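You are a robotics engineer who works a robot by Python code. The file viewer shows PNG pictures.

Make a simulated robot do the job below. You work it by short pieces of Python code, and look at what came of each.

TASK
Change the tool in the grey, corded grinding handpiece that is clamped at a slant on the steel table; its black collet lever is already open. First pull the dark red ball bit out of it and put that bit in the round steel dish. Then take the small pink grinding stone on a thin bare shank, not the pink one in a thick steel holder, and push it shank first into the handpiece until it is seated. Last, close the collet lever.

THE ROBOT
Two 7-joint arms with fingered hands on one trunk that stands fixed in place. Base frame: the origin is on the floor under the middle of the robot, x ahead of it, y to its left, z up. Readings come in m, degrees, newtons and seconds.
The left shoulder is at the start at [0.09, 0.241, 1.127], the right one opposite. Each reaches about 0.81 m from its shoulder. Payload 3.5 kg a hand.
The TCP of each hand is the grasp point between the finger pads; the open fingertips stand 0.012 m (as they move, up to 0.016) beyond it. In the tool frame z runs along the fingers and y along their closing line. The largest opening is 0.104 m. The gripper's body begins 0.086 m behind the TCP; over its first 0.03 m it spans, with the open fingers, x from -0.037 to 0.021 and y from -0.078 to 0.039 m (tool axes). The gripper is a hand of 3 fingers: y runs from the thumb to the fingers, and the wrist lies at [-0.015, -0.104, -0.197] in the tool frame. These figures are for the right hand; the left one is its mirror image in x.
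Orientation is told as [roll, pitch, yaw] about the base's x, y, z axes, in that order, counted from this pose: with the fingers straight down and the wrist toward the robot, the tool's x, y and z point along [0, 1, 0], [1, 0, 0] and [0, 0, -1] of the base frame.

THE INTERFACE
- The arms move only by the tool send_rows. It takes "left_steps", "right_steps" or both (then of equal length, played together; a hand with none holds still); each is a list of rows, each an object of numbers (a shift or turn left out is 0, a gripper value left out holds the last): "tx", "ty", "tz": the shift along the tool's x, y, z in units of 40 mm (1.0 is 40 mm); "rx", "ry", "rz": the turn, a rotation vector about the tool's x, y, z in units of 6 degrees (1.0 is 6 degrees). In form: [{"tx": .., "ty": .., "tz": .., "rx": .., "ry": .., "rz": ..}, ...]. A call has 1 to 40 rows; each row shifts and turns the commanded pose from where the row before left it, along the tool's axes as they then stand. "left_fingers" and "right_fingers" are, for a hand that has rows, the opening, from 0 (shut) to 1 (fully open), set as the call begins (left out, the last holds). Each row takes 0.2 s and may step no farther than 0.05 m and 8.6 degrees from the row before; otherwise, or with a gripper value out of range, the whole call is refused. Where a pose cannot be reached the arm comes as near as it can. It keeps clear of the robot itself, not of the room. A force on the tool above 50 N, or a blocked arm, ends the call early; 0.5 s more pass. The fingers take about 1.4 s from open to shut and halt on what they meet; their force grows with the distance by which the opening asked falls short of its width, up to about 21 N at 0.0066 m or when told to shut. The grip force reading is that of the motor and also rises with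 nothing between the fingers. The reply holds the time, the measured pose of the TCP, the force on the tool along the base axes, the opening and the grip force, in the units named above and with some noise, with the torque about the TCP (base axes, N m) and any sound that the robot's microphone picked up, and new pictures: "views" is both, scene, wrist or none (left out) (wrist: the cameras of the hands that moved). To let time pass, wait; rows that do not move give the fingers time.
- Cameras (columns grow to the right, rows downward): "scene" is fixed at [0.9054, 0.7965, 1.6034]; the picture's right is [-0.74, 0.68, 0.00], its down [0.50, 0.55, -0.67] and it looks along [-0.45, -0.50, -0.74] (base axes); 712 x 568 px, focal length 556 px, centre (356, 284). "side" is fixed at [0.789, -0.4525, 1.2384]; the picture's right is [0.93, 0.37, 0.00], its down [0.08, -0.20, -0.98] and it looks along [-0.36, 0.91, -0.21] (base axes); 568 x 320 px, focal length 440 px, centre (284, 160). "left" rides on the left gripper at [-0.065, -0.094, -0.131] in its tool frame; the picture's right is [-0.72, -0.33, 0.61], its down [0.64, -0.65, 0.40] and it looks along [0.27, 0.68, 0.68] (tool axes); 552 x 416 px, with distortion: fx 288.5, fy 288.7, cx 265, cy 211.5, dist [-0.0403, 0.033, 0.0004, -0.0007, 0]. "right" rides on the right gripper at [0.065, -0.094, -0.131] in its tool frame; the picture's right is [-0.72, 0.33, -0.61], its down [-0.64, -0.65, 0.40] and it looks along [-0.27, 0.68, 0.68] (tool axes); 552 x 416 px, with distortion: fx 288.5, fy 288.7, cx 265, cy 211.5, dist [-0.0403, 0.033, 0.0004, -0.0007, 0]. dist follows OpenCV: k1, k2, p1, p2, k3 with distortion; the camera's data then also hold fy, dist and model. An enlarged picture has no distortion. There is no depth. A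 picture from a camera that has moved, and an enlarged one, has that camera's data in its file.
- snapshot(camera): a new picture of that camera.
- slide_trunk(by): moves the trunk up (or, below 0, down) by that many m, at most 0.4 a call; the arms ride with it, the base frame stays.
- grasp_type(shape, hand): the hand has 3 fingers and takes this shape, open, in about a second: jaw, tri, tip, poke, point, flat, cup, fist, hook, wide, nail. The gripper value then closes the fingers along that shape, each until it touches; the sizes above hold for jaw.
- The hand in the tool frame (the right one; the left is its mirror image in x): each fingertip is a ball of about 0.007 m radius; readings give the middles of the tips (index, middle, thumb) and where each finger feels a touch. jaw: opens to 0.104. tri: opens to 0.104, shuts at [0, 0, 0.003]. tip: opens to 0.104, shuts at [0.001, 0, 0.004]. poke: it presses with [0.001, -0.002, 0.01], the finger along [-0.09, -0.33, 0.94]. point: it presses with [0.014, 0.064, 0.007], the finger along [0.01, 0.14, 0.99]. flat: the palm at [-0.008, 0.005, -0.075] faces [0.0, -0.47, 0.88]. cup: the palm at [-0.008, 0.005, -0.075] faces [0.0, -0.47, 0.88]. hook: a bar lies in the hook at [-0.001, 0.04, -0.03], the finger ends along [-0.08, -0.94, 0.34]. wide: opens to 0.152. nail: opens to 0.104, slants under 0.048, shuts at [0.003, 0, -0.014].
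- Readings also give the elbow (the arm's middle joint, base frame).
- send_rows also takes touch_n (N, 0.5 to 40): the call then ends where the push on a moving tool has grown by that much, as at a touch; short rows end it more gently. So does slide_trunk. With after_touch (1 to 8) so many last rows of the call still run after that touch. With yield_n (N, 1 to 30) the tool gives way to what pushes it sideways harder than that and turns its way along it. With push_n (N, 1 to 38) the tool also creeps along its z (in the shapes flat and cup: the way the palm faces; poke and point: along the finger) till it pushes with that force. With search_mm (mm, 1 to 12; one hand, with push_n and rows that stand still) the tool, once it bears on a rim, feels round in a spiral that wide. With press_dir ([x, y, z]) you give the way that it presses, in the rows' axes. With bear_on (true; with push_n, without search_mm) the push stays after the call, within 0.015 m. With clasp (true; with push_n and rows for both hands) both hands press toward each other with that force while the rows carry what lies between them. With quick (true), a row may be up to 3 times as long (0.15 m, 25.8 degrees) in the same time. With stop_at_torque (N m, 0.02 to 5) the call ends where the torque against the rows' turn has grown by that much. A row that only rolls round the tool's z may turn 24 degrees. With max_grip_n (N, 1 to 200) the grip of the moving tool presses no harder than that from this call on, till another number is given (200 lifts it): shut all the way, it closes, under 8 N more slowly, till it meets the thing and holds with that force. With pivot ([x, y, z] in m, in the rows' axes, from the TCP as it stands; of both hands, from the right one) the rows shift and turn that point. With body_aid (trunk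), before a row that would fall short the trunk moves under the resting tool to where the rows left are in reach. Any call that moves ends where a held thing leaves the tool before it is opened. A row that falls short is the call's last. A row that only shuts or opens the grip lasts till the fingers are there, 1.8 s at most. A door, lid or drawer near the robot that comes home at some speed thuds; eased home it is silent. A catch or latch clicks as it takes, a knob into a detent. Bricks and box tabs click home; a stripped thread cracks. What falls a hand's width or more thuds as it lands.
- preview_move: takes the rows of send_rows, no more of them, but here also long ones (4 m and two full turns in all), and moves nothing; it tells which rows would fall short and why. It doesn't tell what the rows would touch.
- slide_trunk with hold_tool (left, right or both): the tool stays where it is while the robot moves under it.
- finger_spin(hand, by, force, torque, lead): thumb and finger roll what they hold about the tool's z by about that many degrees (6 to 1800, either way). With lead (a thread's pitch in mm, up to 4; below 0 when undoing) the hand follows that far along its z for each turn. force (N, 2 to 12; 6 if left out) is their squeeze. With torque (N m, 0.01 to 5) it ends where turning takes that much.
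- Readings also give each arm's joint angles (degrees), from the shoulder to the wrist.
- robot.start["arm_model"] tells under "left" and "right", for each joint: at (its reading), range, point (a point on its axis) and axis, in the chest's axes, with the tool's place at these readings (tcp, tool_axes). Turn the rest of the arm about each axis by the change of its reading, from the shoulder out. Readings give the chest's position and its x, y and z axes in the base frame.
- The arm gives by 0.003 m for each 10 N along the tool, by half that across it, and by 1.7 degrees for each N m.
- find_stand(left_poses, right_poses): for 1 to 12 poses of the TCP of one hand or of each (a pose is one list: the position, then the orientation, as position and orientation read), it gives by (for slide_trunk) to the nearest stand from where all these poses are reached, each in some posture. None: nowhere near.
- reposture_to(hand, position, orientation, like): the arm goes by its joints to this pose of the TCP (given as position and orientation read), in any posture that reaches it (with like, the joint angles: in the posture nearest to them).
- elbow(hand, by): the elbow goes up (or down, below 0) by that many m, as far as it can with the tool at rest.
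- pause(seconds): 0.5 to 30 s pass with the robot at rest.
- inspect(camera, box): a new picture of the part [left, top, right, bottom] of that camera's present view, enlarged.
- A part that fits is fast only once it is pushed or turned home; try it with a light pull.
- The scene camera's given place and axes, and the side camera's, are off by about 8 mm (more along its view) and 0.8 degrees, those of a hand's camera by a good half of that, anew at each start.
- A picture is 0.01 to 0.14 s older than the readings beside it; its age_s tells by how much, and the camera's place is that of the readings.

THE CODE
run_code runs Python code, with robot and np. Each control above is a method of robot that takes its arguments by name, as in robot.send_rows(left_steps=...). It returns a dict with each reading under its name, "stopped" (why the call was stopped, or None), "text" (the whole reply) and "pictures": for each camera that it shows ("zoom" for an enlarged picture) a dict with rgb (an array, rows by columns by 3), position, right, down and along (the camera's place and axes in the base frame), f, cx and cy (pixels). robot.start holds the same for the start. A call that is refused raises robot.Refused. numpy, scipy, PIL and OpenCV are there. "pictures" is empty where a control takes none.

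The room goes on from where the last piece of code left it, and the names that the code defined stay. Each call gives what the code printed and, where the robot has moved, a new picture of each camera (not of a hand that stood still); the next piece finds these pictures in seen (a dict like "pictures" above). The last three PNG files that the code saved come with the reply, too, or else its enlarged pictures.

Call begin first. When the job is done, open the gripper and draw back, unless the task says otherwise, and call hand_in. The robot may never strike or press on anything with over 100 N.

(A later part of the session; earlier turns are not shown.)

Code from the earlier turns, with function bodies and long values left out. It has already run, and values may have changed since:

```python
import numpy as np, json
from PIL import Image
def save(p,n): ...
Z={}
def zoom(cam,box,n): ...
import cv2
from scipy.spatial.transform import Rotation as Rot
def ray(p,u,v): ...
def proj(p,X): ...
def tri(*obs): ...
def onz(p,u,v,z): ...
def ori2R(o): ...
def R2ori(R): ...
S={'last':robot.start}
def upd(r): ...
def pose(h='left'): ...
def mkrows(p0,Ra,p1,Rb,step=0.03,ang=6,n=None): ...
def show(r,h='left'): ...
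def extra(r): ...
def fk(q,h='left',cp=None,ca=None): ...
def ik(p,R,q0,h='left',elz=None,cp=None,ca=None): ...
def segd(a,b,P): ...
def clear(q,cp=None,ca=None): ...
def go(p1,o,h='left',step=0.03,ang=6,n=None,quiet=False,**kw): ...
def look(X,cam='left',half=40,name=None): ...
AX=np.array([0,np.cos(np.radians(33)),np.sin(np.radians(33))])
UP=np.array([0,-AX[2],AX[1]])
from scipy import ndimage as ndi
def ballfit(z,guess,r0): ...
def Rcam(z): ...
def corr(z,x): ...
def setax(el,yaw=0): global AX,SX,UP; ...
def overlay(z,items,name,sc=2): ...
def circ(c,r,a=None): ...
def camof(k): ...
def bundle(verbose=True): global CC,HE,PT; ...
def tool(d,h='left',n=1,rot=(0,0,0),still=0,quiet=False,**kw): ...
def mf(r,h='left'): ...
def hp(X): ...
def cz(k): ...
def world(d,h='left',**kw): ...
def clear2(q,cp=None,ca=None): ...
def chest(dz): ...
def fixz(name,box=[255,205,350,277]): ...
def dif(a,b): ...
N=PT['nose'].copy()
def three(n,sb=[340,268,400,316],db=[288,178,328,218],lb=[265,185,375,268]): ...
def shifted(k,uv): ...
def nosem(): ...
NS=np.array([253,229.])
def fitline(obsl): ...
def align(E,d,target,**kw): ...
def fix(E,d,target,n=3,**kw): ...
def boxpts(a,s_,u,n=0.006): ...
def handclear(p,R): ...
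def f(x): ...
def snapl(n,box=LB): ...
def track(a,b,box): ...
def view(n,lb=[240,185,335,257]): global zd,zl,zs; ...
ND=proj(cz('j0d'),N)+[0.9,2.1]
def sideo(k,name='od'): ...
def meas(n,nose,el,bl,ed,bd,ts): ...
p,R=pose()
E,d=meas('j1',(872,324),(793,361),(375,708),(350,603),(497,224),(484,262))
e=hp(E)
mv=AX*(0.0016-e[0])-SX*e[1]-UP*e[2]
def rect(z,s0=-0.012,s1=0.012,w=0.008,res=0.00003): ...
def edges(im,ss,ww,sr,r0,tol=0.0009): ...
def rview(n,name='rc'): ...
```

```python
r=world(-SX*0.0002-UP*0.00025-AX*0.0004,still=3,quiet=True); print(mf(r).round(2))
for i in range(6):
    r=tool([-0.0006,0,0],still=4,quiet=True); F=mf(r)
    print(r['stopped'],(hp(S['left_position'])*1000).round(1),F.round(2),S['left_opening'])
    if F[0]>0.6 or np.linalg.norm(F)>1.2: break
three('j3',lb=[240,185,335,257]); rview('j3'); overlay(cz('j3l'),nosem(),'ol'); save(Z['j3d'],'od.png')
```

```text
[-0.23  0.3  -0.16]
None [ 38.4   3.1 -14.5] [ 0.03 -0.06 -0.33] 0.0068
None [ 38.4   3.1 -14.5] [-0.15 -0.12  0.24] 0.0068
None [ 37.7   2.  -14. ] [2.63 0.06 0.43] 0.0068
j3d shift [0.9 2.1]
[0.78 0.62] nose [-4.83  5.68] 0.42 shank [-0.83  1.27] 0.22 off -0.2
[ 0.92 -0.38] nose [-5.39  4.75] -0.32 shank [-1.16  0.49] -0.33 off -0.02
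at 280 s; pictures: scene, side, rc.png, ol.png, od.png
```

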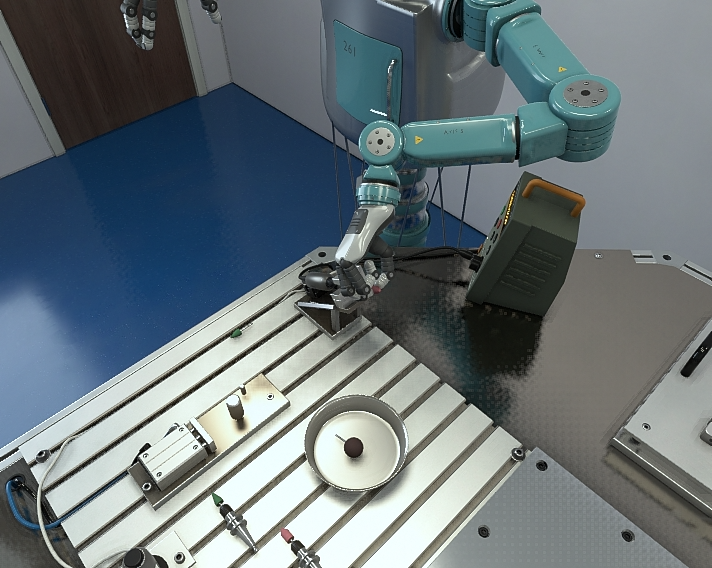

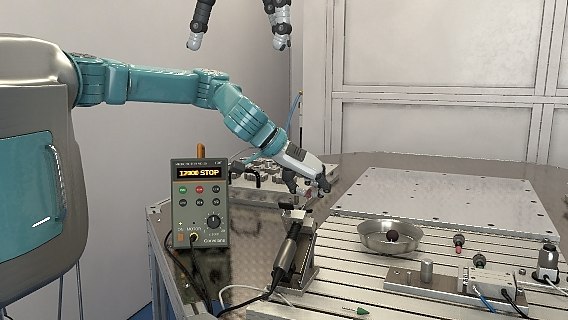

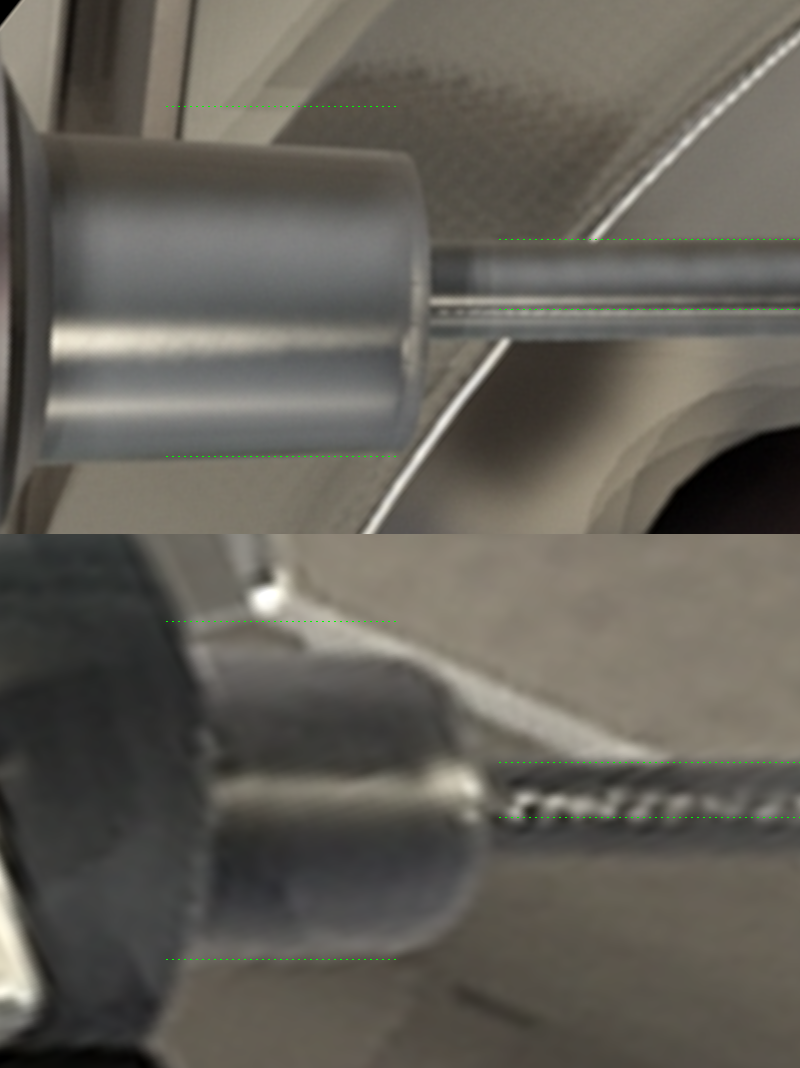

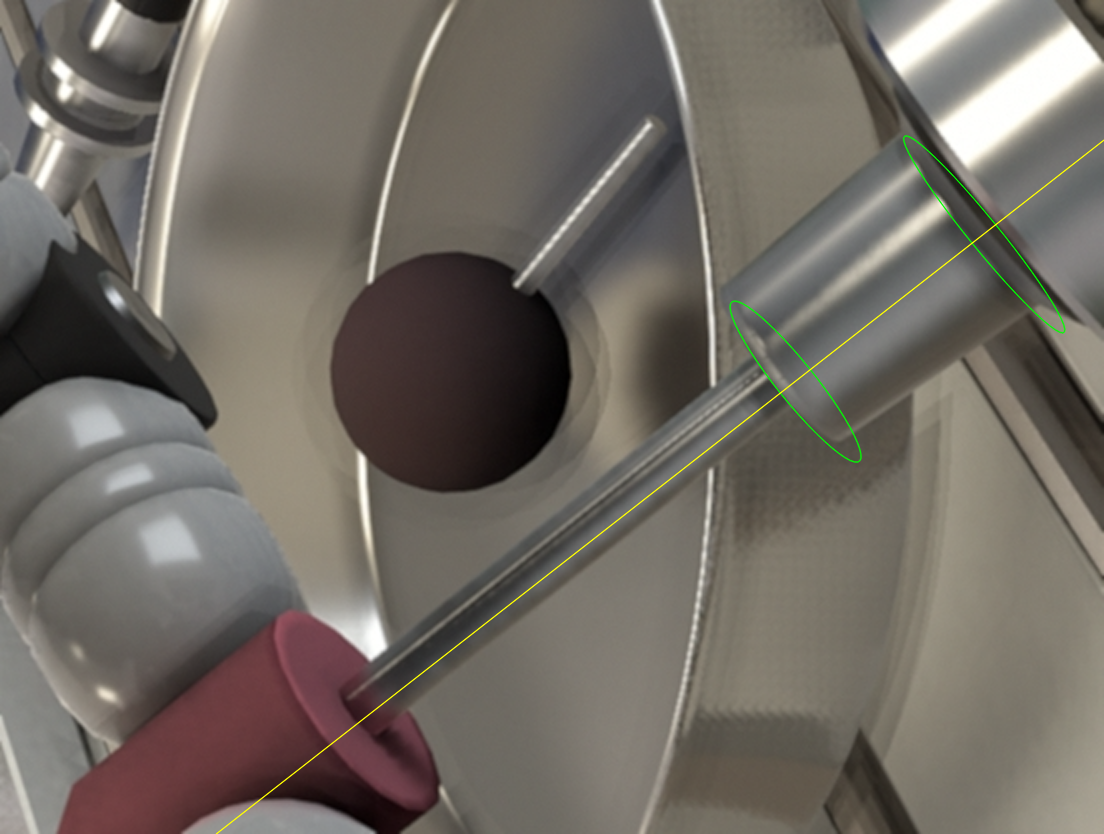

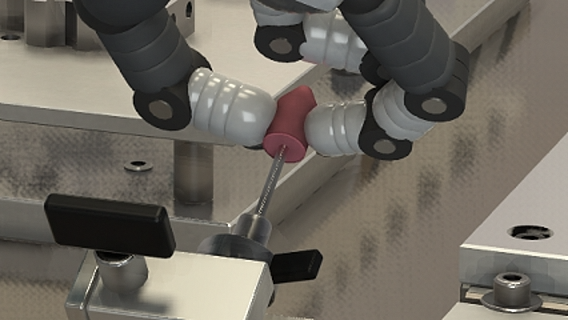

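```python
RES=0.00003
def prof(im,ss,sr): 
    m=(ss>sr[0])&(ss<sr[1]); return im[:,m].astype(float).mean(1)
def shift1(ref,cur,i0,i1,mx=70):
    a=ndi.gaussian_filter1d(ref,2.0,axis=0,order=1)[i0:i1].ravel(); b=ndi.gaussian_filter1d(cur,2.0,axis=0,order=1); sc=[]
    ks=[k for k in range(-mx,mx+1) if i0+k>=0 and i1+k<=len(b)]
    for k in ks:
        c=b[i0+k:i1+k].ravel(); sc.append(a@c/np.linalg.norm(a)/np.linalg.norm(c))
    j=int(np.argmax(sc)); return ks[j],sc[j]
def feats(n):
    il,ss,ww,nl=rect(cz(n+'l'),s0=-0.013,s1=0.036); zd=dict(cz(n+'d')); zd['cx']+=0.9; zd['cy']+=2.1; idd,_,_,nd=rect(zd,s0=-0.013,s1=0.036)
    f=il.astype(float); pink=(f[...,0]>1.35*f[...,1])&(f[...,0]>70); pink=ndi.binary_opening(pink,iterations=3); pink[:,ss<0.008]=False
    rows=np.abs(ww)>0.003; cols=np.where(pink[rows].sum(0)>25)[0]
    return dict(il=il,id=idd,ss=ss,ww=ww,nl=nl,nd=nd,head=ss[cols[0]] if len(cols) else np.nan)
REF=feats('j2')
def auto(n,verbose=True):
    c=feats(n); ss=c['ss']
    kn,q1=shift1(prof(REF['il'],ss,(-0.007,-0.002)),prof(c['il'],ss,(-0.007,-0.002)),150,440)
    ka,q4=shift1(REF['il'][200:400].astype(float).mean(0),np.roll(c['il'],-kn,0)[200:400].astype(float).mean(0),40,445,mx=38)
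    head=c['head']-ka*RES; gap=0.0012+head-REF['head']; s0=max(gap,0)+ka*RES+0.0012
    ks,q2=shift1(prof(REF['il'],ss,(0.0025,0.0055)),prof(c['il'],ss,(s0,s0+0.003)),245,340)
    kd,q3=shift1(prof(REF['id'],ss,(0.0075,0.013)),prof(c['id'],ss,(0.0075+max(gap,0),0.013+max(gap,0))),205,340)
    ol=0.33+(ks-kn)*RES*1000; od=0.09+kd*RES*1000
    ab=np.linalg.solve(np.array([c['nl'],c['nd']]),[ol,od])
    if verbose: print(n,'gap %.2f'%(gap*1000),'l %.2f d %.2f'%(ol,od),'SX,UP',ab.round(2),'q',np.round([q1,q2,q3,q4],2))
    return gap*1000,ab
for n in('j1','j2','j3'): auto(n)
r=tool([0.0015,0,0],n=2,still=4,quiet=True); print(mf(r).round(2),S['left_opening'])
LBX=[240,185,335,257]
three('j4',lb=LBX); auto('j4'); rview('j4')
```

```text
j1 gap 3.63 l 0.60 d -0.12 SX,UP [0.18 0.74] q [0.99 0.97 0.88 0.99]
j2 gap 1.20 l 0.33 d 0.09 SX,UP [0.21 0.27] q [1.   1.   0.95 1.  ]
j3 gap -0.36 l -0.27 d 0.12 SX,UP [-0.03 -0.39] q [0.99 0.99 0.99 0.97]
[ 0.32 -0.15  0.01] 0.0068
j4 gap -0.36 l 0.24 d 0.51 SX,UP [ 0.47 -0.2 ] q [1.   0.99 0.95 0.96]
j4d shift [0.9 2.1]
[0.78 0.63] nose [-5.39  4.  ] -0.69 shank [-2.09  0.79] -0.65 off 0.05
[ 0.92 -0.38] nose [-5.42  4.75] -0.33 shank [-0.74  0.79] 0.03 off 0.36
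at 282 s; pictures: scene, side, j4s.png, j4d.png, rc.png
```

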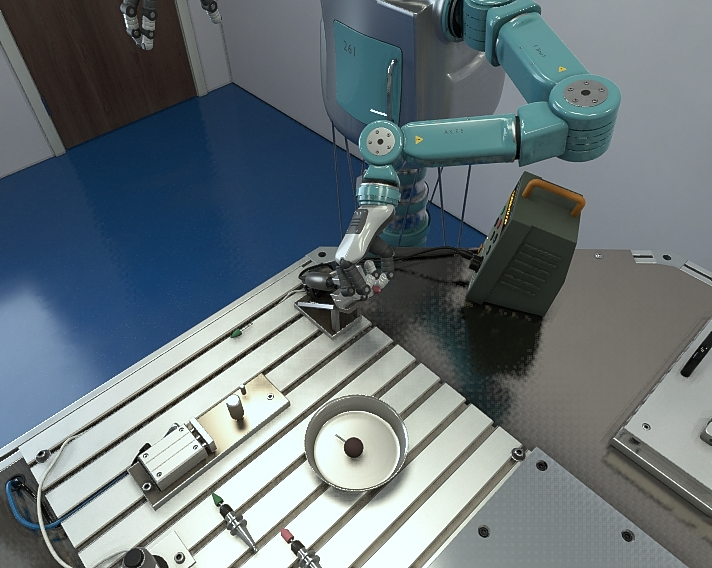

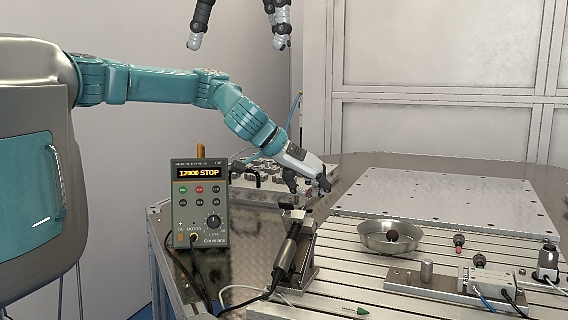

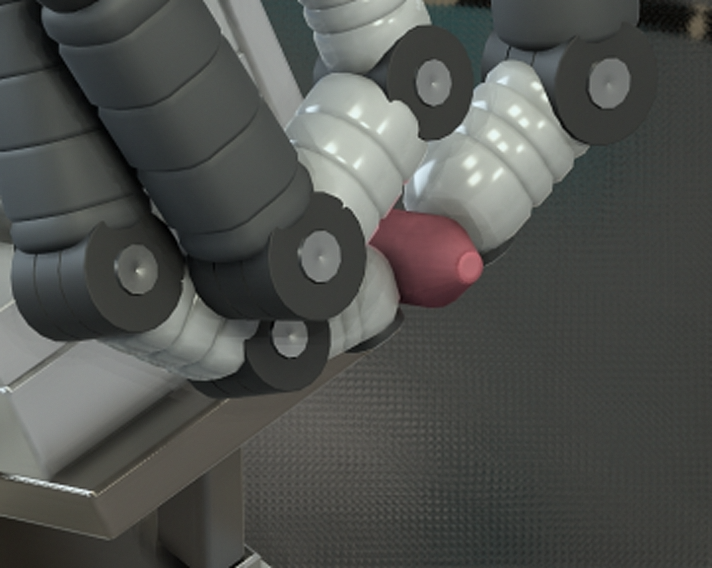

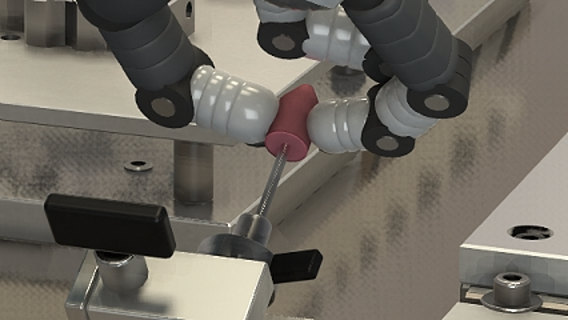

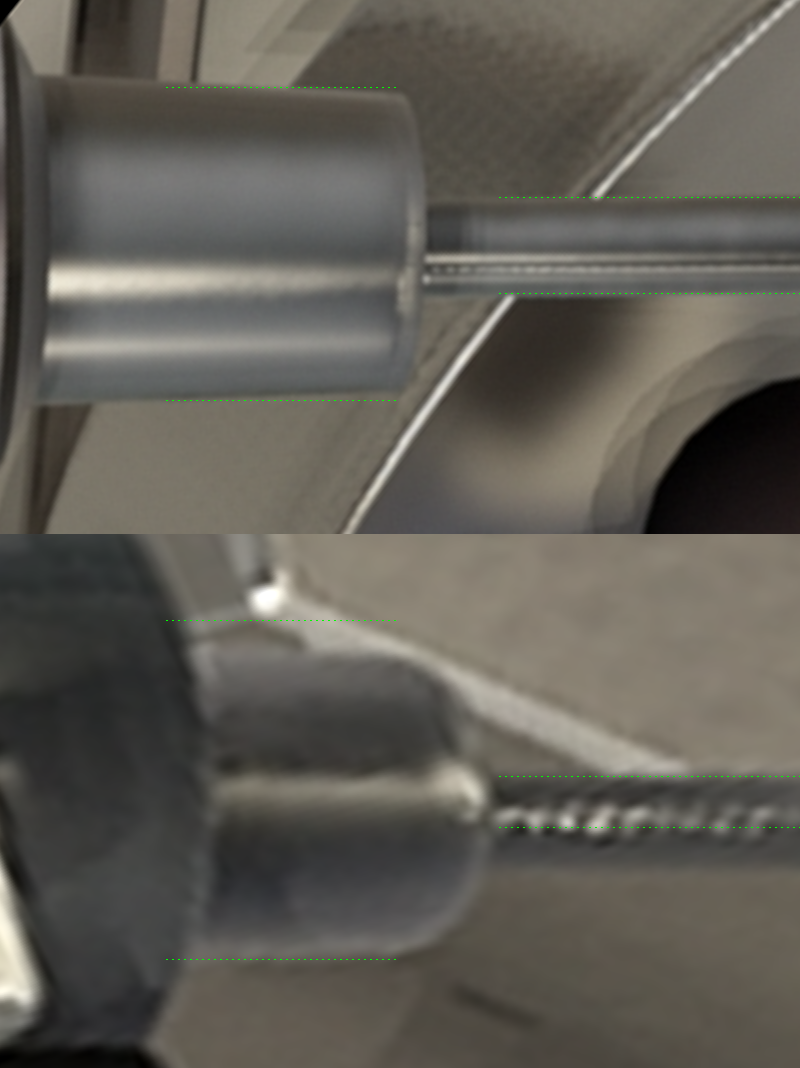

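```python
def two(n):
    upd(robot.snapshot(camera='left')); r=robot.inspect(camera='left',box=LBX); Z[n+'l']=r['pictures']['zoom']
    robot.snapshot(camera='side'); Z[n+'d']=robot.inspect(camera='side',box=[288,178,328,218])['pictures']['zoom']
gap,ab=auto('j4'); F=np.zeros(3)
for i in range(8):
    if F[0]>1.0: mv=AX*0.0008
    elif np.linalg.norm(ab)<0.17: print('aligned'); break
    else: mv=-(SX*ab[0]+UP*ab[1])*0.001*0.7
    r=world(mv,still=4,quiet=True); F=mf(r); two('k'); print(hp(N+mv).round(5)*1000,F.round(2),S['left_opening']); gap,ab=auto('k')
    if r['stopped']: print(r['stopped']); break
rview('k')
```

```text
j4 gap -0.36 l 0.24 d 0.51 SX,UP [ 0.47 -0.2 ] q [1.   0.99 0.95 0.96]
[-0.   -0.33  0.14] [-0.07 -0.15 -0.13] 0.0068
k gap -0.27 l 0.24 d 0.51 SX,UP [ 0.47 -0.2 ] q [1.   0.99 0.96 0.96]
[ 0.   -0.33  0.14] [-0.2   0.01 -0.02] 0.0068
k gap 0.54 l -0.96 d -0.78 SX,UP [-0.97 -0.32] q [1.   0.98 0.85 0.95]
[0.   0.68 0.22] [-0.03  0.09  0.15] 0.0077
k gap 1.23 l -0.06 d -0.66 SX,UP [-0.49  0.53] q [1.   0.91 0.84 0.99]
[-0.    0.35 -0.37] [-0.02  0.25 -0.05] 0.0077
k gap 0.42 l -0.63 d -0.36 SX,UP [-0.53 -0.34] q [1.   0.9  0.9  0.93]
[0.   0.37 0.24] [-0.11  0.15  0.03] 0.0077
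k gap 0.45 l -0.63 d -0.36 SX,UP [-0.53 -0.34] q [1.   0.92 0.9  0.94]
[-0.    0.37  0.24] [-0.26  0.42 -0.15] 0.0073
k gap -0.09 l -0.30 d -0.00 SX,UP [-0.13 -0.32] q [1.   0.95 0.94 0.98]
[0.   0.09 0.22] [-0.29 -0.17  0.05] 0.0073
k gap -0.09 l -0.30 d -0.03 SX,UP [-0.15 -0.29] q [1.   0.94 0.91 0.99]
[0.   0.11 0.2 ] [-0.14  0.15 -0.12] 0.0073
k gap -0.15 l 1.11 d 0.18 SX,UP [0.61 1.02] q [1.   0.96 0.97 0.96]
kd shift [0.9 2.1]
[0.79 0.62] nose [-4.71  4.57] -0.07 shank [-0.44  1.63] 0.6 off 0.67
[ 0.92 -0.38] nose [-5.45  4.75] -0.35 shank [-1.1   0.49] -0.3 off 0.05
at 291 s; pictures: scene, side, rc.png
```

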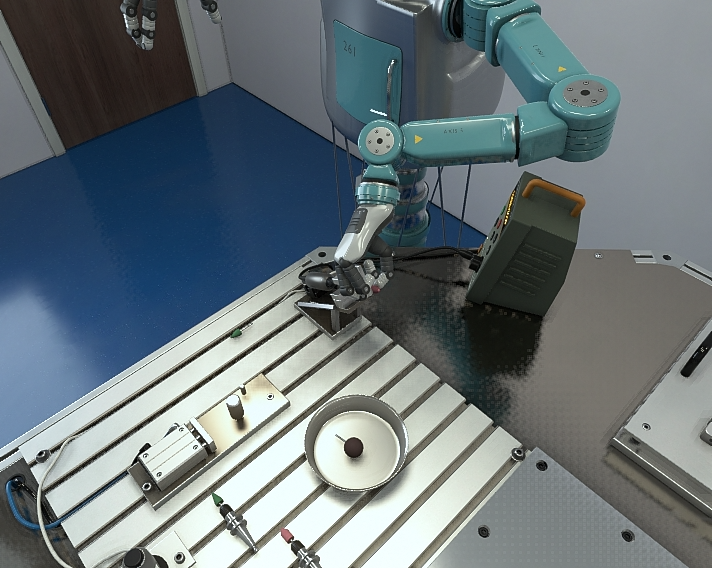

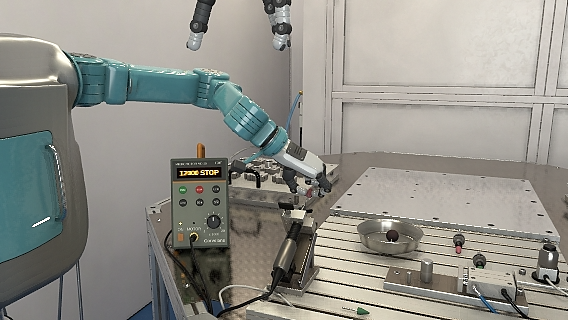

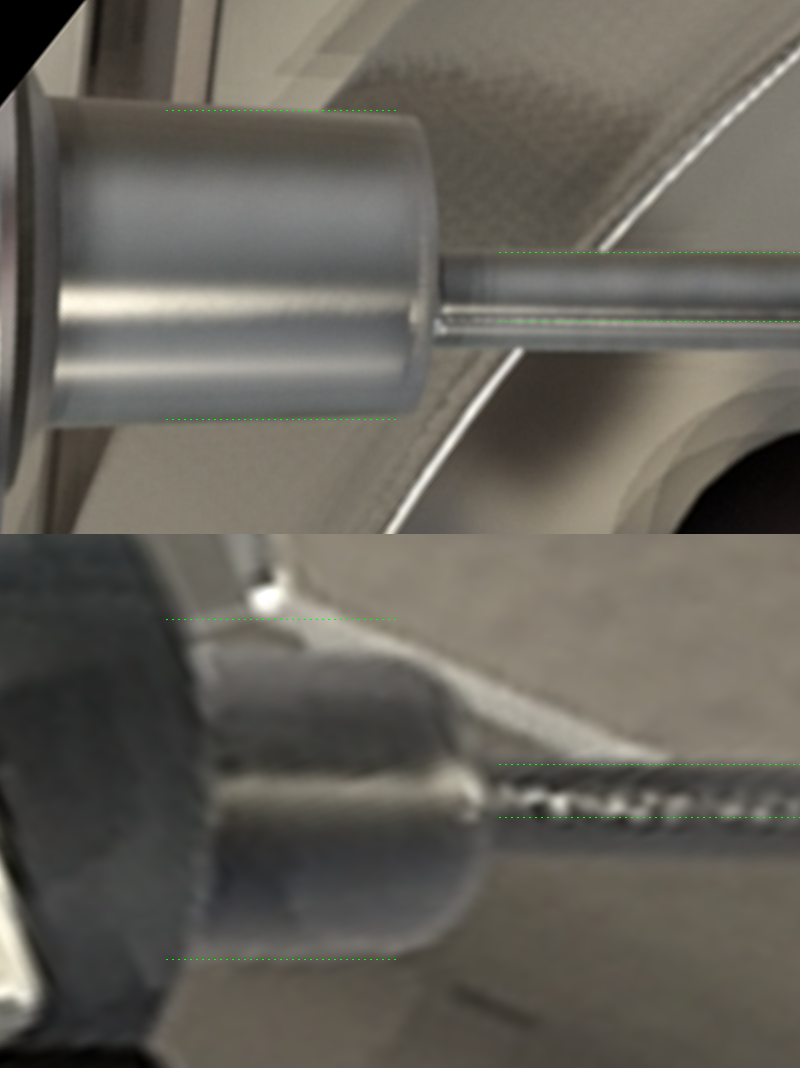

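```python
import time
c=np.array([0.0,1.31,1.03]); bias=np.array([0.4,-0.72,-0.4]); LOG=[]   # mm: (gap,SX,UP)=c+bias
rng=np.random.default_rng(1)
def mvto(c1,still=4):
    global c
    dd=(c1-c)*0.001; r=world(AX*dd[0]+SX*dd[1]+UP*dd[2],still=still,quiet=True); c=c1.copy(); return r
def sample(nmax):
    global bias
    for i in range(nmax):
        want=np.array([0.0,0,0])-bias
        t=want.copy()
        if np.linalg.norm(t-c)<0.55: 
            u=t-c; u=np.array([1.0 if u[0]>=0 else -1.0,0,0]); t=t+u*0.3 if np.linalg.norm(t+u*0.3-c)>0.55 else np.array([c[0]+0.56*u[0],t[1],t[2]])
        r=mvto(t); F=mf(r); two('k'); gap,ab=auto('k',False); e=np.array([gap,*ab]); LOG.append((c.copy(),e,F))
        print(i,'c',c.round(2),'e',e.round(2),'F',F.round(1),S['left_opening'])
        if r['stopped'] or S['left_opening']<0.0052: print('halt',r['stopped']); return 'halt'
        if gap<-0.65 and F[0]<1.0: return 'in'
        if F[0]<0.6: bias=bias+0.25*(e-c-bias)
        if np.linalg.norm(ab)<0.22 and gap<0.45 and F[0]<1.0: return 'aligned'
    return 'none'
t0=time.time(); print(sample(12),time.time()-t0); rview('k'); save(Z['kl'],'kl.png')
```

```text
0 c [-0.4   0.72  0.4 ] e [-0.57  0.66  0.42] F [0.9 0.2 0.2] 0.0073
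1 c [0.16 0.72 0.4 ] e [-0.15 -0.16 -0.38] F [-0.1  0.   0. ] 0.0073
2 c [-0.52  0.76  0.5 ] e [-0.54  0.57 -0.04] F [ 0.4  0.1 -0.2] 0.0073
3 c [0.14 0.62 0.51] e [-0.54  0.57 -0.04] F [ 0.2  0.1 -0.2] 0.0073
4 c [-0.42  0.48  0.52] e [-0.54  0.57 -0.04] F [ 0.3  0.  -0.1] 0.0073
5 c [0.37 0.33 0.53] e [ 0.96 -0.16  0.49] F [ 0.3 -0.2  0.1] 0.0073
6 c [-0.4   0.37  0.4 ] e [-0.03 -0.14 -0.35] F [0.2 0.  0.2] 0.0073
7 c [0.16 0.41 0.49] e [-0.03 -0.14 -0.35] F [ 0.2 -0.1 -0.3] 0.0073
8 c [-0.4   0.45  0.58] e [ 0.03 -0.14 -0.35] F [ 0.   0.3 -0.1] 0.0073
9 c [0.16 0.48 0.67] e [ 0.03 -0.16 -0.38] F [ 0.1 -0.   0.3] 0.0073
10 c [-0.39  0.52  0.76] e [-0.   -0.14 -0.35] F [ 0.2  0.4 -0.1] 0.0073
11 c [0.17 0.56 0.85] e [ 1.02 -0.16  0.49] F [-0.2  0.3 -0.1] 0.0073
none 89.00419235229492
kd shift [0.9 2.1]
[0.79 0.62] nose [-4.13  5.17] 0.52 shank [-0.8   1.27] 0.24 off -0.29
[ 0.92 -0.38] nose [-5.48  4.81] -0.33 shank [-0.74  1.09] 0.18 off 0.51
at 304 s; pictures: scene, side, rc.png, kl.png
```

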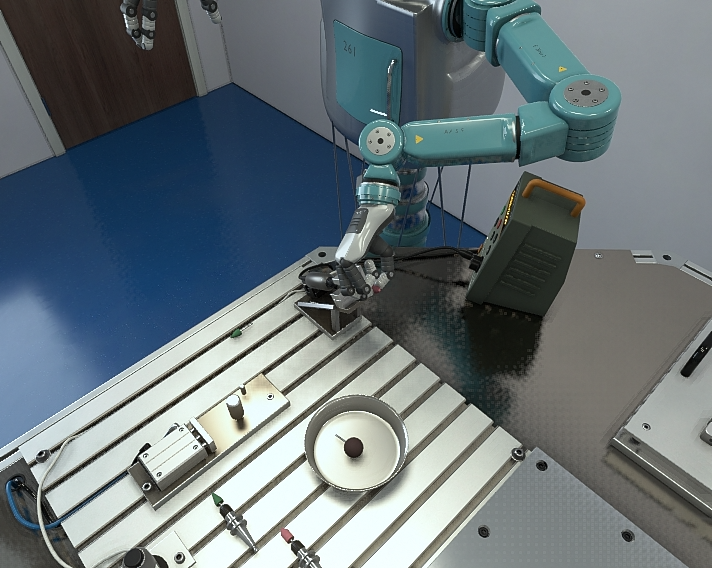

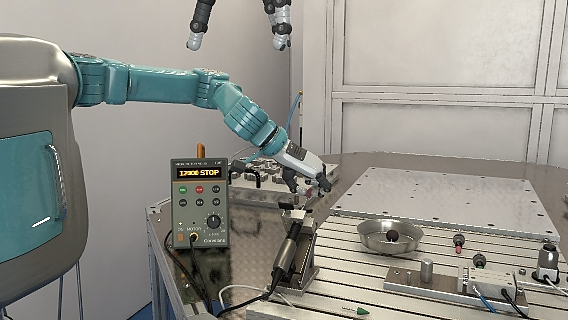

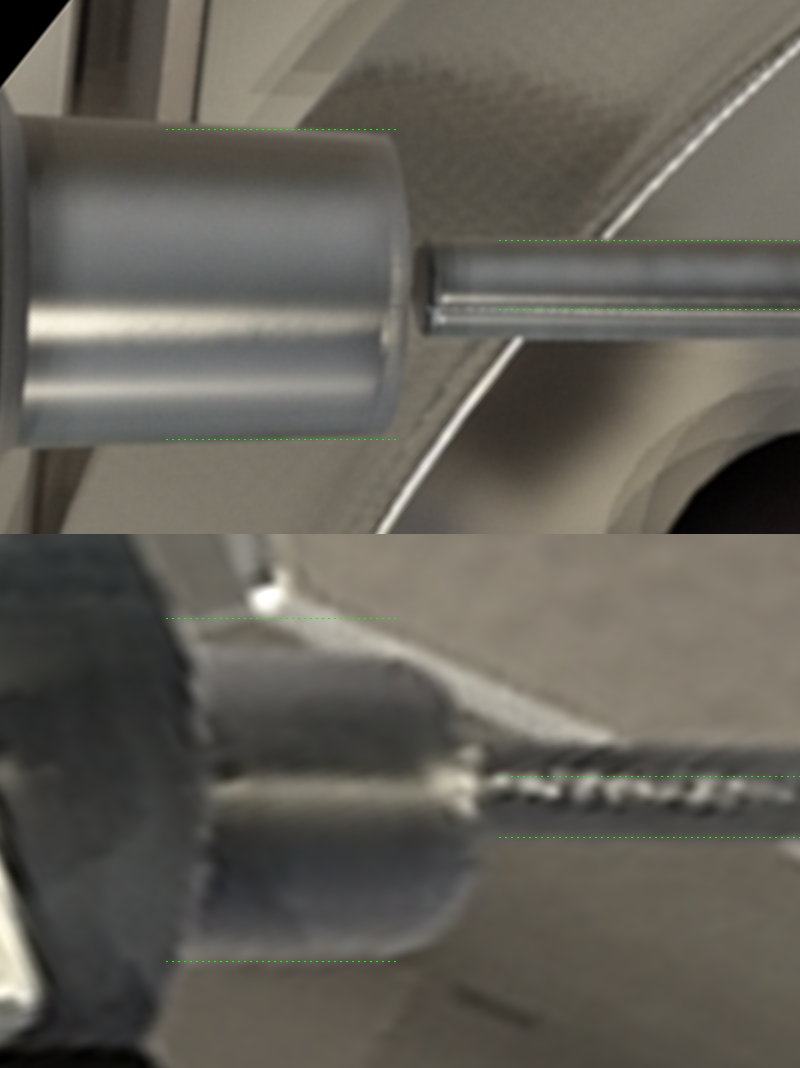

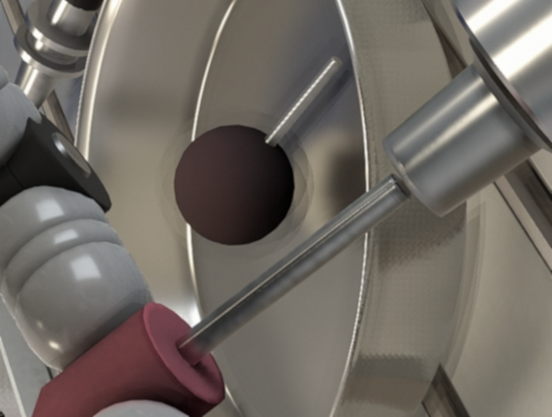

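```python
def sz(k):
    z=dict(cz(k)); s_=z['f']/Z['j2d']['f']; z['cx']+=0.9*s_; z['cy']+=2.1*s_; return z
ims=[rect(sz(k),w=0.0065)[0] for k in('d2','g0d','kd')]+[rect(cz(k),w=0.0065)[0] for k in('g0',)]
for im in ims: im[im.shape[0]//2,::8]=(0,255,0)
Image.fromarray(np.vstack([np.hstack(ims[:2]),np.hstack(ims[2:])])).save('ref.png')
q=np.array(S['left_joint angles']); t,R,_=fk(q); tipL=R.T@(N-t); print(q,tipL)
J=[]
for i in range(7):
    qq=q.copy(); qq[i]+=0.1; t2,R2,_=fk(qq); dv=(t2+R2@tipL-N)*1000; J.append([dv@AX,dv@SX,dv@UP]); print(i+1,np.round(J[-1],2))
```

```text
[ 85.8  67.5 -91.4 116.6  32.1 -81.8  48.2] [-0.0402 -0.0035 -0.0122]
1 [0.41 0.45 0.65]
2 [ 0.73 -0.22 -0.42]
3 [0.24 0.4  0.59]
4 [-0.48 -0.24  0.36]
5 [-0.26 -0.26 -0.07]
6 [-0.27  0.18  0.18]
7 [-0.05  0.08  0.06]
at 304 s; pictures: ref.png
```

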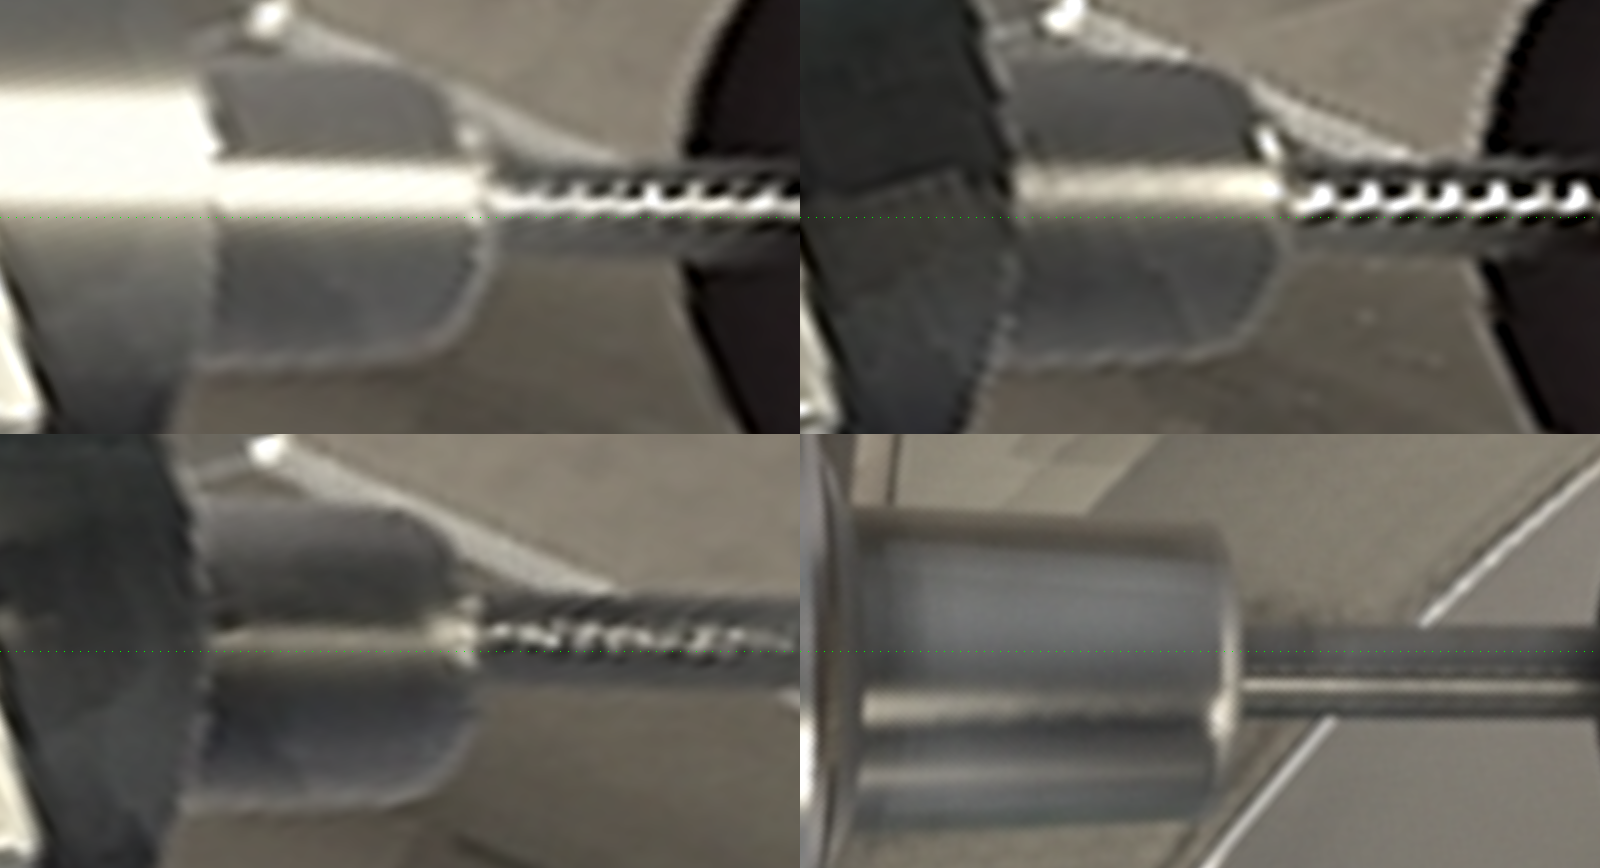

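```python
p,R=pose(); PIV=(R.T@(N-p)); print(PIV)
PIV=np.array([-0.038,-0.0027,-0.0129]); AXT=R.T@AX; phi=0.0
def mvto(c1,ph=None,still=4):
    global c,phi
    p,R=pose(); dd=(c1-c)*0.001; d=R.T@(AX*dd[0]+SX*dd[1]+UP*dd[2]); ph=phi if ph is None else ph
    rv=AXT*np.radians(ph-phi); d=d+PIV-Rot.from_rotvec(rv).apply(PIV)
    r=tool(d,rot=np.degrees(rv),still=still,quiet=True); c=c1.copy(); phi=ph; return r
def sample(nmax,g0=0.15):
    global bias
    for i in range(nmax):
        t=np.array([g0,0,0])-bias
        ph=np.clip(phi+rng.choice([-1,1])*rng.uniform(0.25,0.6),-2,2)
        r=mvto(t,ph); F=mf(r); two('k'); gap,ab=auto('k',False); e=np.array([gap,*ab]); LOG.append((c.copy(),e,F))
        print(i,'c',c.round(2),round(phi,2),'e',e.round(2),'F',F.round(1),S['left_opening'])
        if r['stopped'] or S['left_opening']<0.0052: print('halt',r['stopped']); return 'halt'
        if gap<-0.8 and F[0]<1.0: return 'in'
        if F[0]<0.6: bias=bias+0.2*(e-c-bias)
        else: bias[0]-=0.1
        if np.linalg.norm(ab)<0.2 and gap<0.5 and F[0]<1.0: return 'aligned'
    return 'none'
bias=np.array([0.25,-0.45,-0.55])
t0=time.time(); print(sample(14),time.time()-t0); rview('k'); save(Z['kl'],'kl.png')
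```

```text
[-0.0398 -0.003  -0.0123]
0 c [-0.1   0.45  0.55] -0.58 e [0.84 0.09 0.46] F [-0.2  0.1  0. ] 0.0073
1 c [-0.24  0.43  0.46] -0.28 e [ 0.42 -0.22 -0.15] F [ 0.1 -0.1 -0.2] 0.0073
2 c [-0.29  0.48  0.49] 0.08 e [ 0.6  -0.21 -0.12] F [-0.   0.   0.2] 0.0073
3 c [-0.38  0.52  0.51] 0.48 e [-0.18  1.92  0.26] F [ 0.   0.1 -0. ] 0.0066
4 c [-0.32  0.13  0.46] 0.08 e [ 0.48  1.47 -0.13] F [-0.3  0.2 -0. ] 0.0066
5 c [-0.38 -0.16  0.49] 0.52 e [-0.03  0.88 -0.3 ] F [-0.1 -0.2 -0.3] 0.0066
6 c [-0.35 -0.34  0.55] 0.01 e [-0.21 -0.59  0.22] F [ 0.   0.3 -0.3] 0.0067
7 c [-0.27 -0.22  0.5 ] -0.43 e [-0.21 -0.82  0.06] F [-0.  -0.1 -0.2] 0.0067
8 c [-0.2  -0.05  0.49] 0.1 e [-0.24 -0.77  0.1 ] F [ 0.1  0.3 -0.4] 0.0067
9 c [-0.12  0.1   0.47] -0.26 e [-0.24 -0.77  0.1 ] F [0.1 0.2 0. ] 0.0067
10 c [-0.05  0.25  0.45] -0.55 e [ 0.27 -0.16 -0.32] F [-0.2  0.4  0. ] 0.0067
11 c [-0.07  0.29  0.52] -0.95 e [ 0.42  0.09 -0.4 ] F [-0.2  0.2 -0.3] 0.0067
12 c [-0.12  0.27  0.6 ] -0.6 e [ 0.39  0.15 -0.33] F [-0.1  0.  -0.1] 0.0067
13 c [-0.17  0.24  0.66] -1.12 e [-0.3  -0.36 -0.08] F [-0.1 -0.1  0. ] 0.0067
none 96.7819676399231
kd shift [0.9 2.1]
[0.77 0.64] nose [-4.97  4.21] -0.38 shank [-2.33  1.75] -0.29 off 0.09
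[ 0.92 -0.38] nose [-5.39  4.72] -0.33 shank [-0.74  1.09] 0.18 off 0.51
at 319 s; pictures: scene, side, rc.png, kl.png
```

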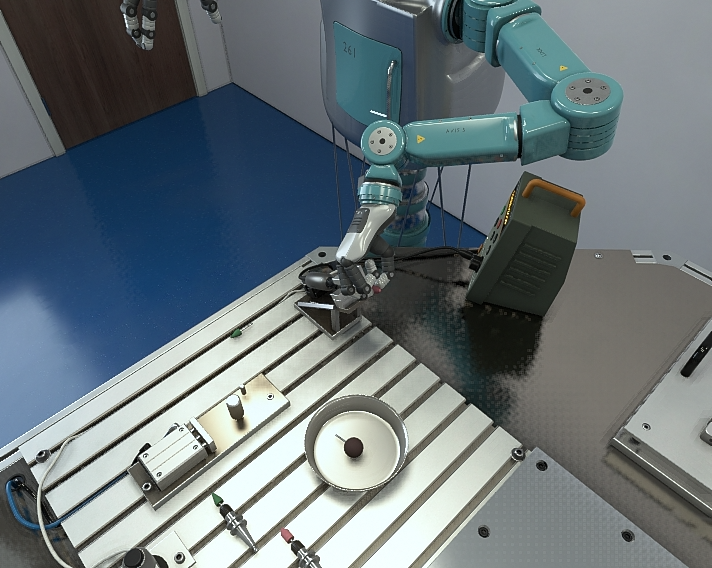

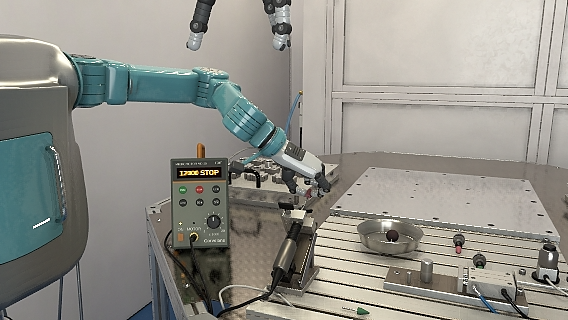

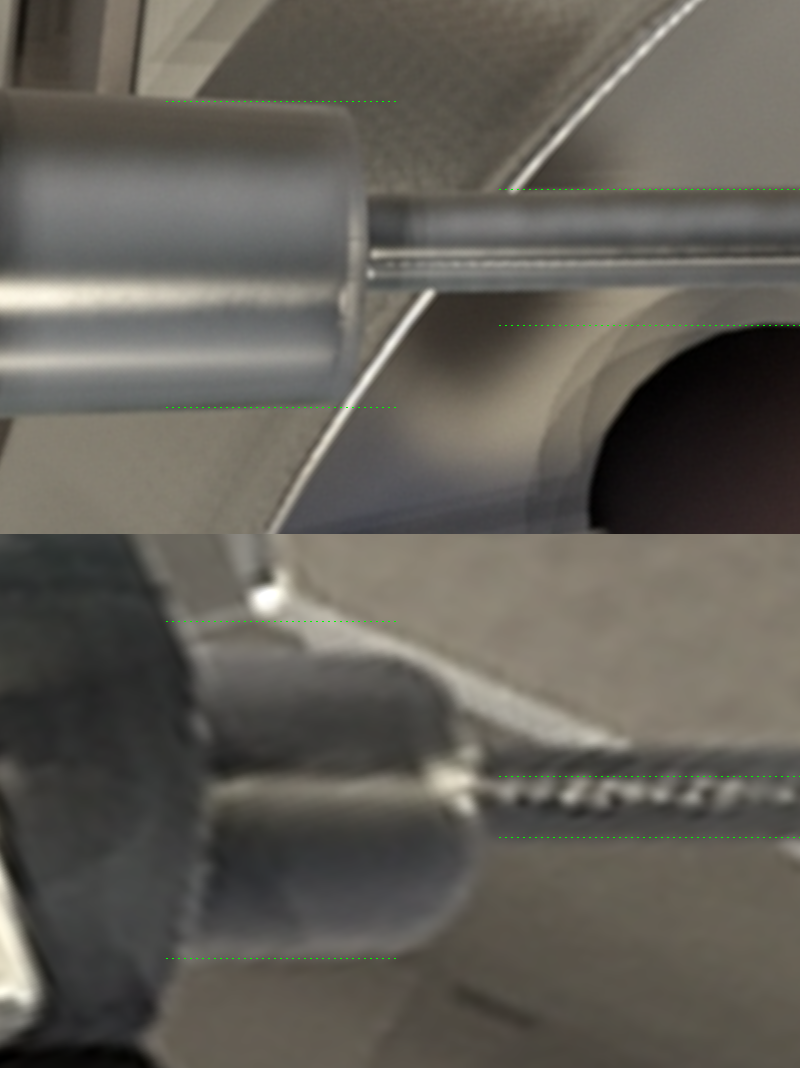

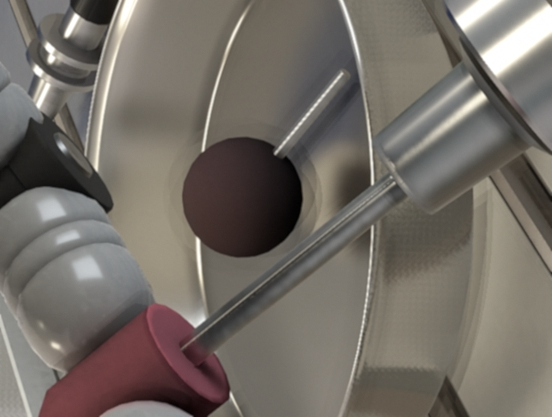

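```python
def auto(n,verbose=True):
    c=feats(n); ss=c['ss']
    kn,q1=shift1(prof(REF['il'],ss,(-0.007,-0.003)),prof(c['il'],ss,(-0.007,-0.003)),150,440)
    ka,q4=shift1(REF['il'][200:400].astype(float).mean(0),np.roll(c['il'],-kn,0)[200:400].astype(float).mean(0),250,442,mx=75)
    ka2,q5=shift1(REF['il'][135:215].astype(float).mean(0),np.roll(c['il'],-kn,0)[135:215].astype(float).mean(0),300,470,mx=75)
    if q5>q4: ka,q4=ka2,q5
    head=c['head']-ka*RES; gap=0.0012+head-REF['head']; s0=max(gap,0)+ka*RES+0.0012
    ks,q2=shift1(prof(REF['il'],ss,(0.0025,0.0055)),prof(c['il'],ss,(s0,s0+0.003)),245,340)
    kd,q3=shift1(prof(REF['id'],ss,(0.0075,0.013)),prof(c['id'],ss,(0.0075+max(gap,0),0.013+max(gap,0))),205,340)
    ol=0.33+(ks-kn)*RES*1000; od=0.06+kd*RES*1000
    ab=np.linalg.solve(np.array([c['nl'],c['nd']]),[ol,od])
    if verbose: print(n,'gap %.2f'%(gap*1000),'l %.2f d %.2f'%(ol,od),'SX,UP',ab.round(2),'q',np.round([q1,q2,q3,q4],2),ka,ka2)
    return gap*1000,ab
for n in('j1','j2','j3','j4','k'): auto(n)
bias=np.array([0.35,-0.32,-0.8])
print(sample(14,0.1)); rview('k'); save(Z['kl'],'kl.png')
```

```text
j1 gap 3.63 l 0.60 d -0.15 SX,UP [0.16 0.77] q [0.98 0.97 0.88 0.98] 22 22
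j2 gap 1.20 l 0.33 d 0.06 SX,UP [0.19 0.3 ] q [1.   1.   0.95 1.  ] 0 0
j3 gap -0.33 l -0.27 d 0.09 SX,UP [-0.05 -0.37] q [0.99 0.99 0.99 0.98] 23 23
j4 gap -0.30 l 0.21 d 0.48 SX,UP [ 0.43 -0.21] q [1.   0.99 0.95 0.96] 19 19
k gap -0.24 l -0.33 d -0.33 SX,UP [-0.38 -0.06] q [0.98 0.98 0.93 0.95] -40 -39
0 c [-0.25  0.32  0.8 ] -1.54 e [0.06 0.06 0.16] F [ 0.3  0.1 -0.2] 0.0067
aligned
kd shift [0.9 2.1]
[0.77 0.64] nose [-5.24  4.12] -0.56 shank [-2.03  0.97] -0.53 off 0.03
[ 0.92 -0.38] nose [-5.42  4.69] -0.36 shank [-1.25  0.4 ] -0.42 off -0.06
at 320 s; pictures: scene, side, rc.png, kl.png
```

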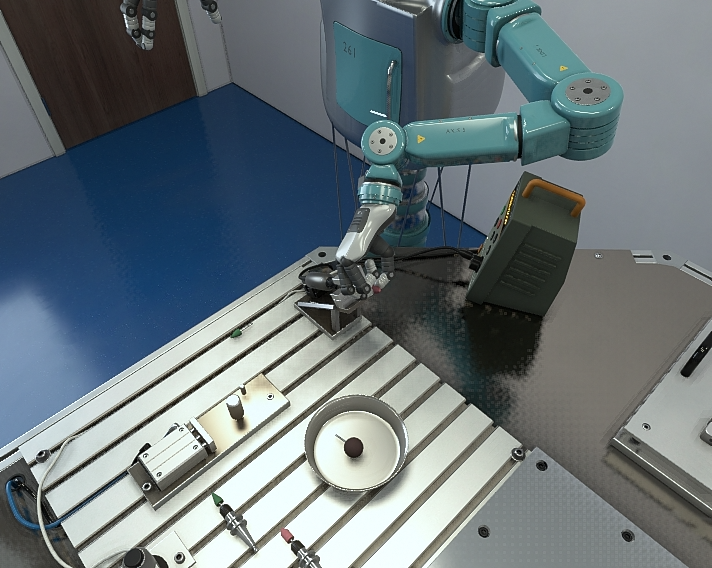

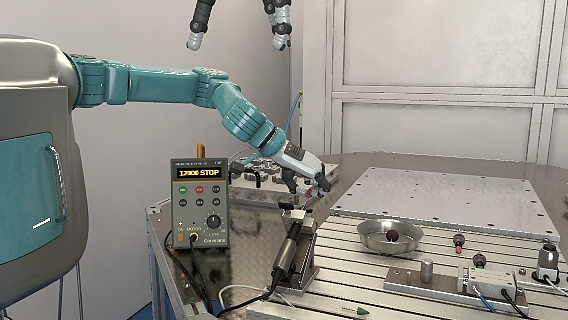

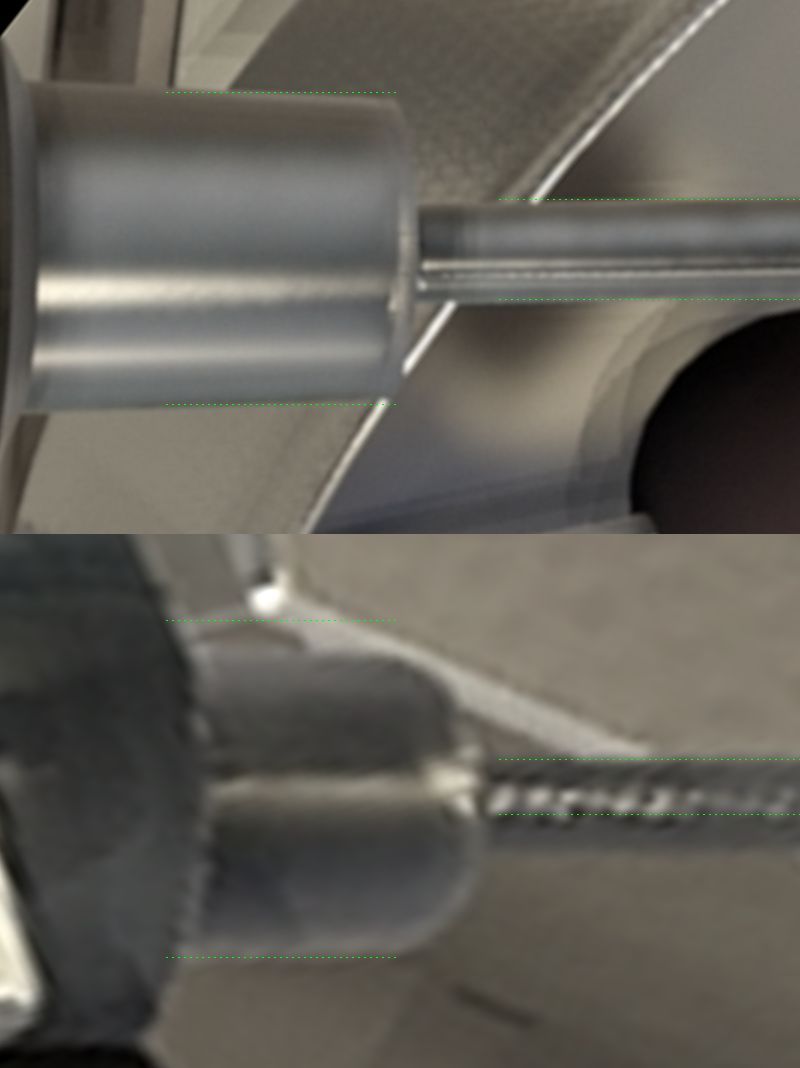

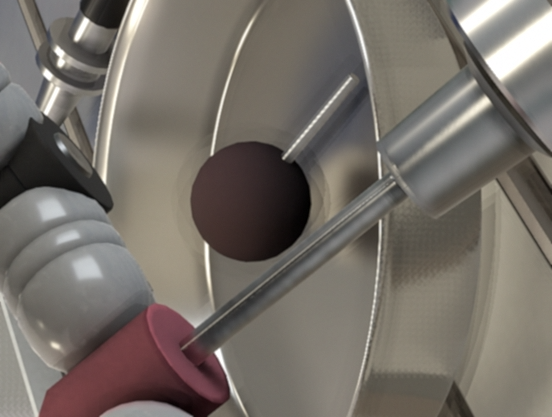

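```python
r=mvto(c+[-1.6,-0.03,-0.08]); F=mf(r); two('k'); gap,ab=auto('k'); print(F.round(2),S['left_opening']); rview('k'); save(Z['kl'],'kl.png')
```

```text
k gap -1.68 l 0.24 d -0.48 SX,UP [-0.25  0.66] q [0.99 0.95 0.93 0.94] 34 30
[ 1.51 -0.33  0.02] 0.0067
kd shift [0.9 2.1]
[0.76 0.65] nose [-5.57  4.  ] -0.78 shank [-2.21  1.21] -0.5 off 0.29
[ 0.92 -0.38] nose [-5.42  4.69] -0.36 shank [-0.86  0.97] 0.06 off 0.42
at 321 s; pictures: scene, side, rc.png, kl.png
```

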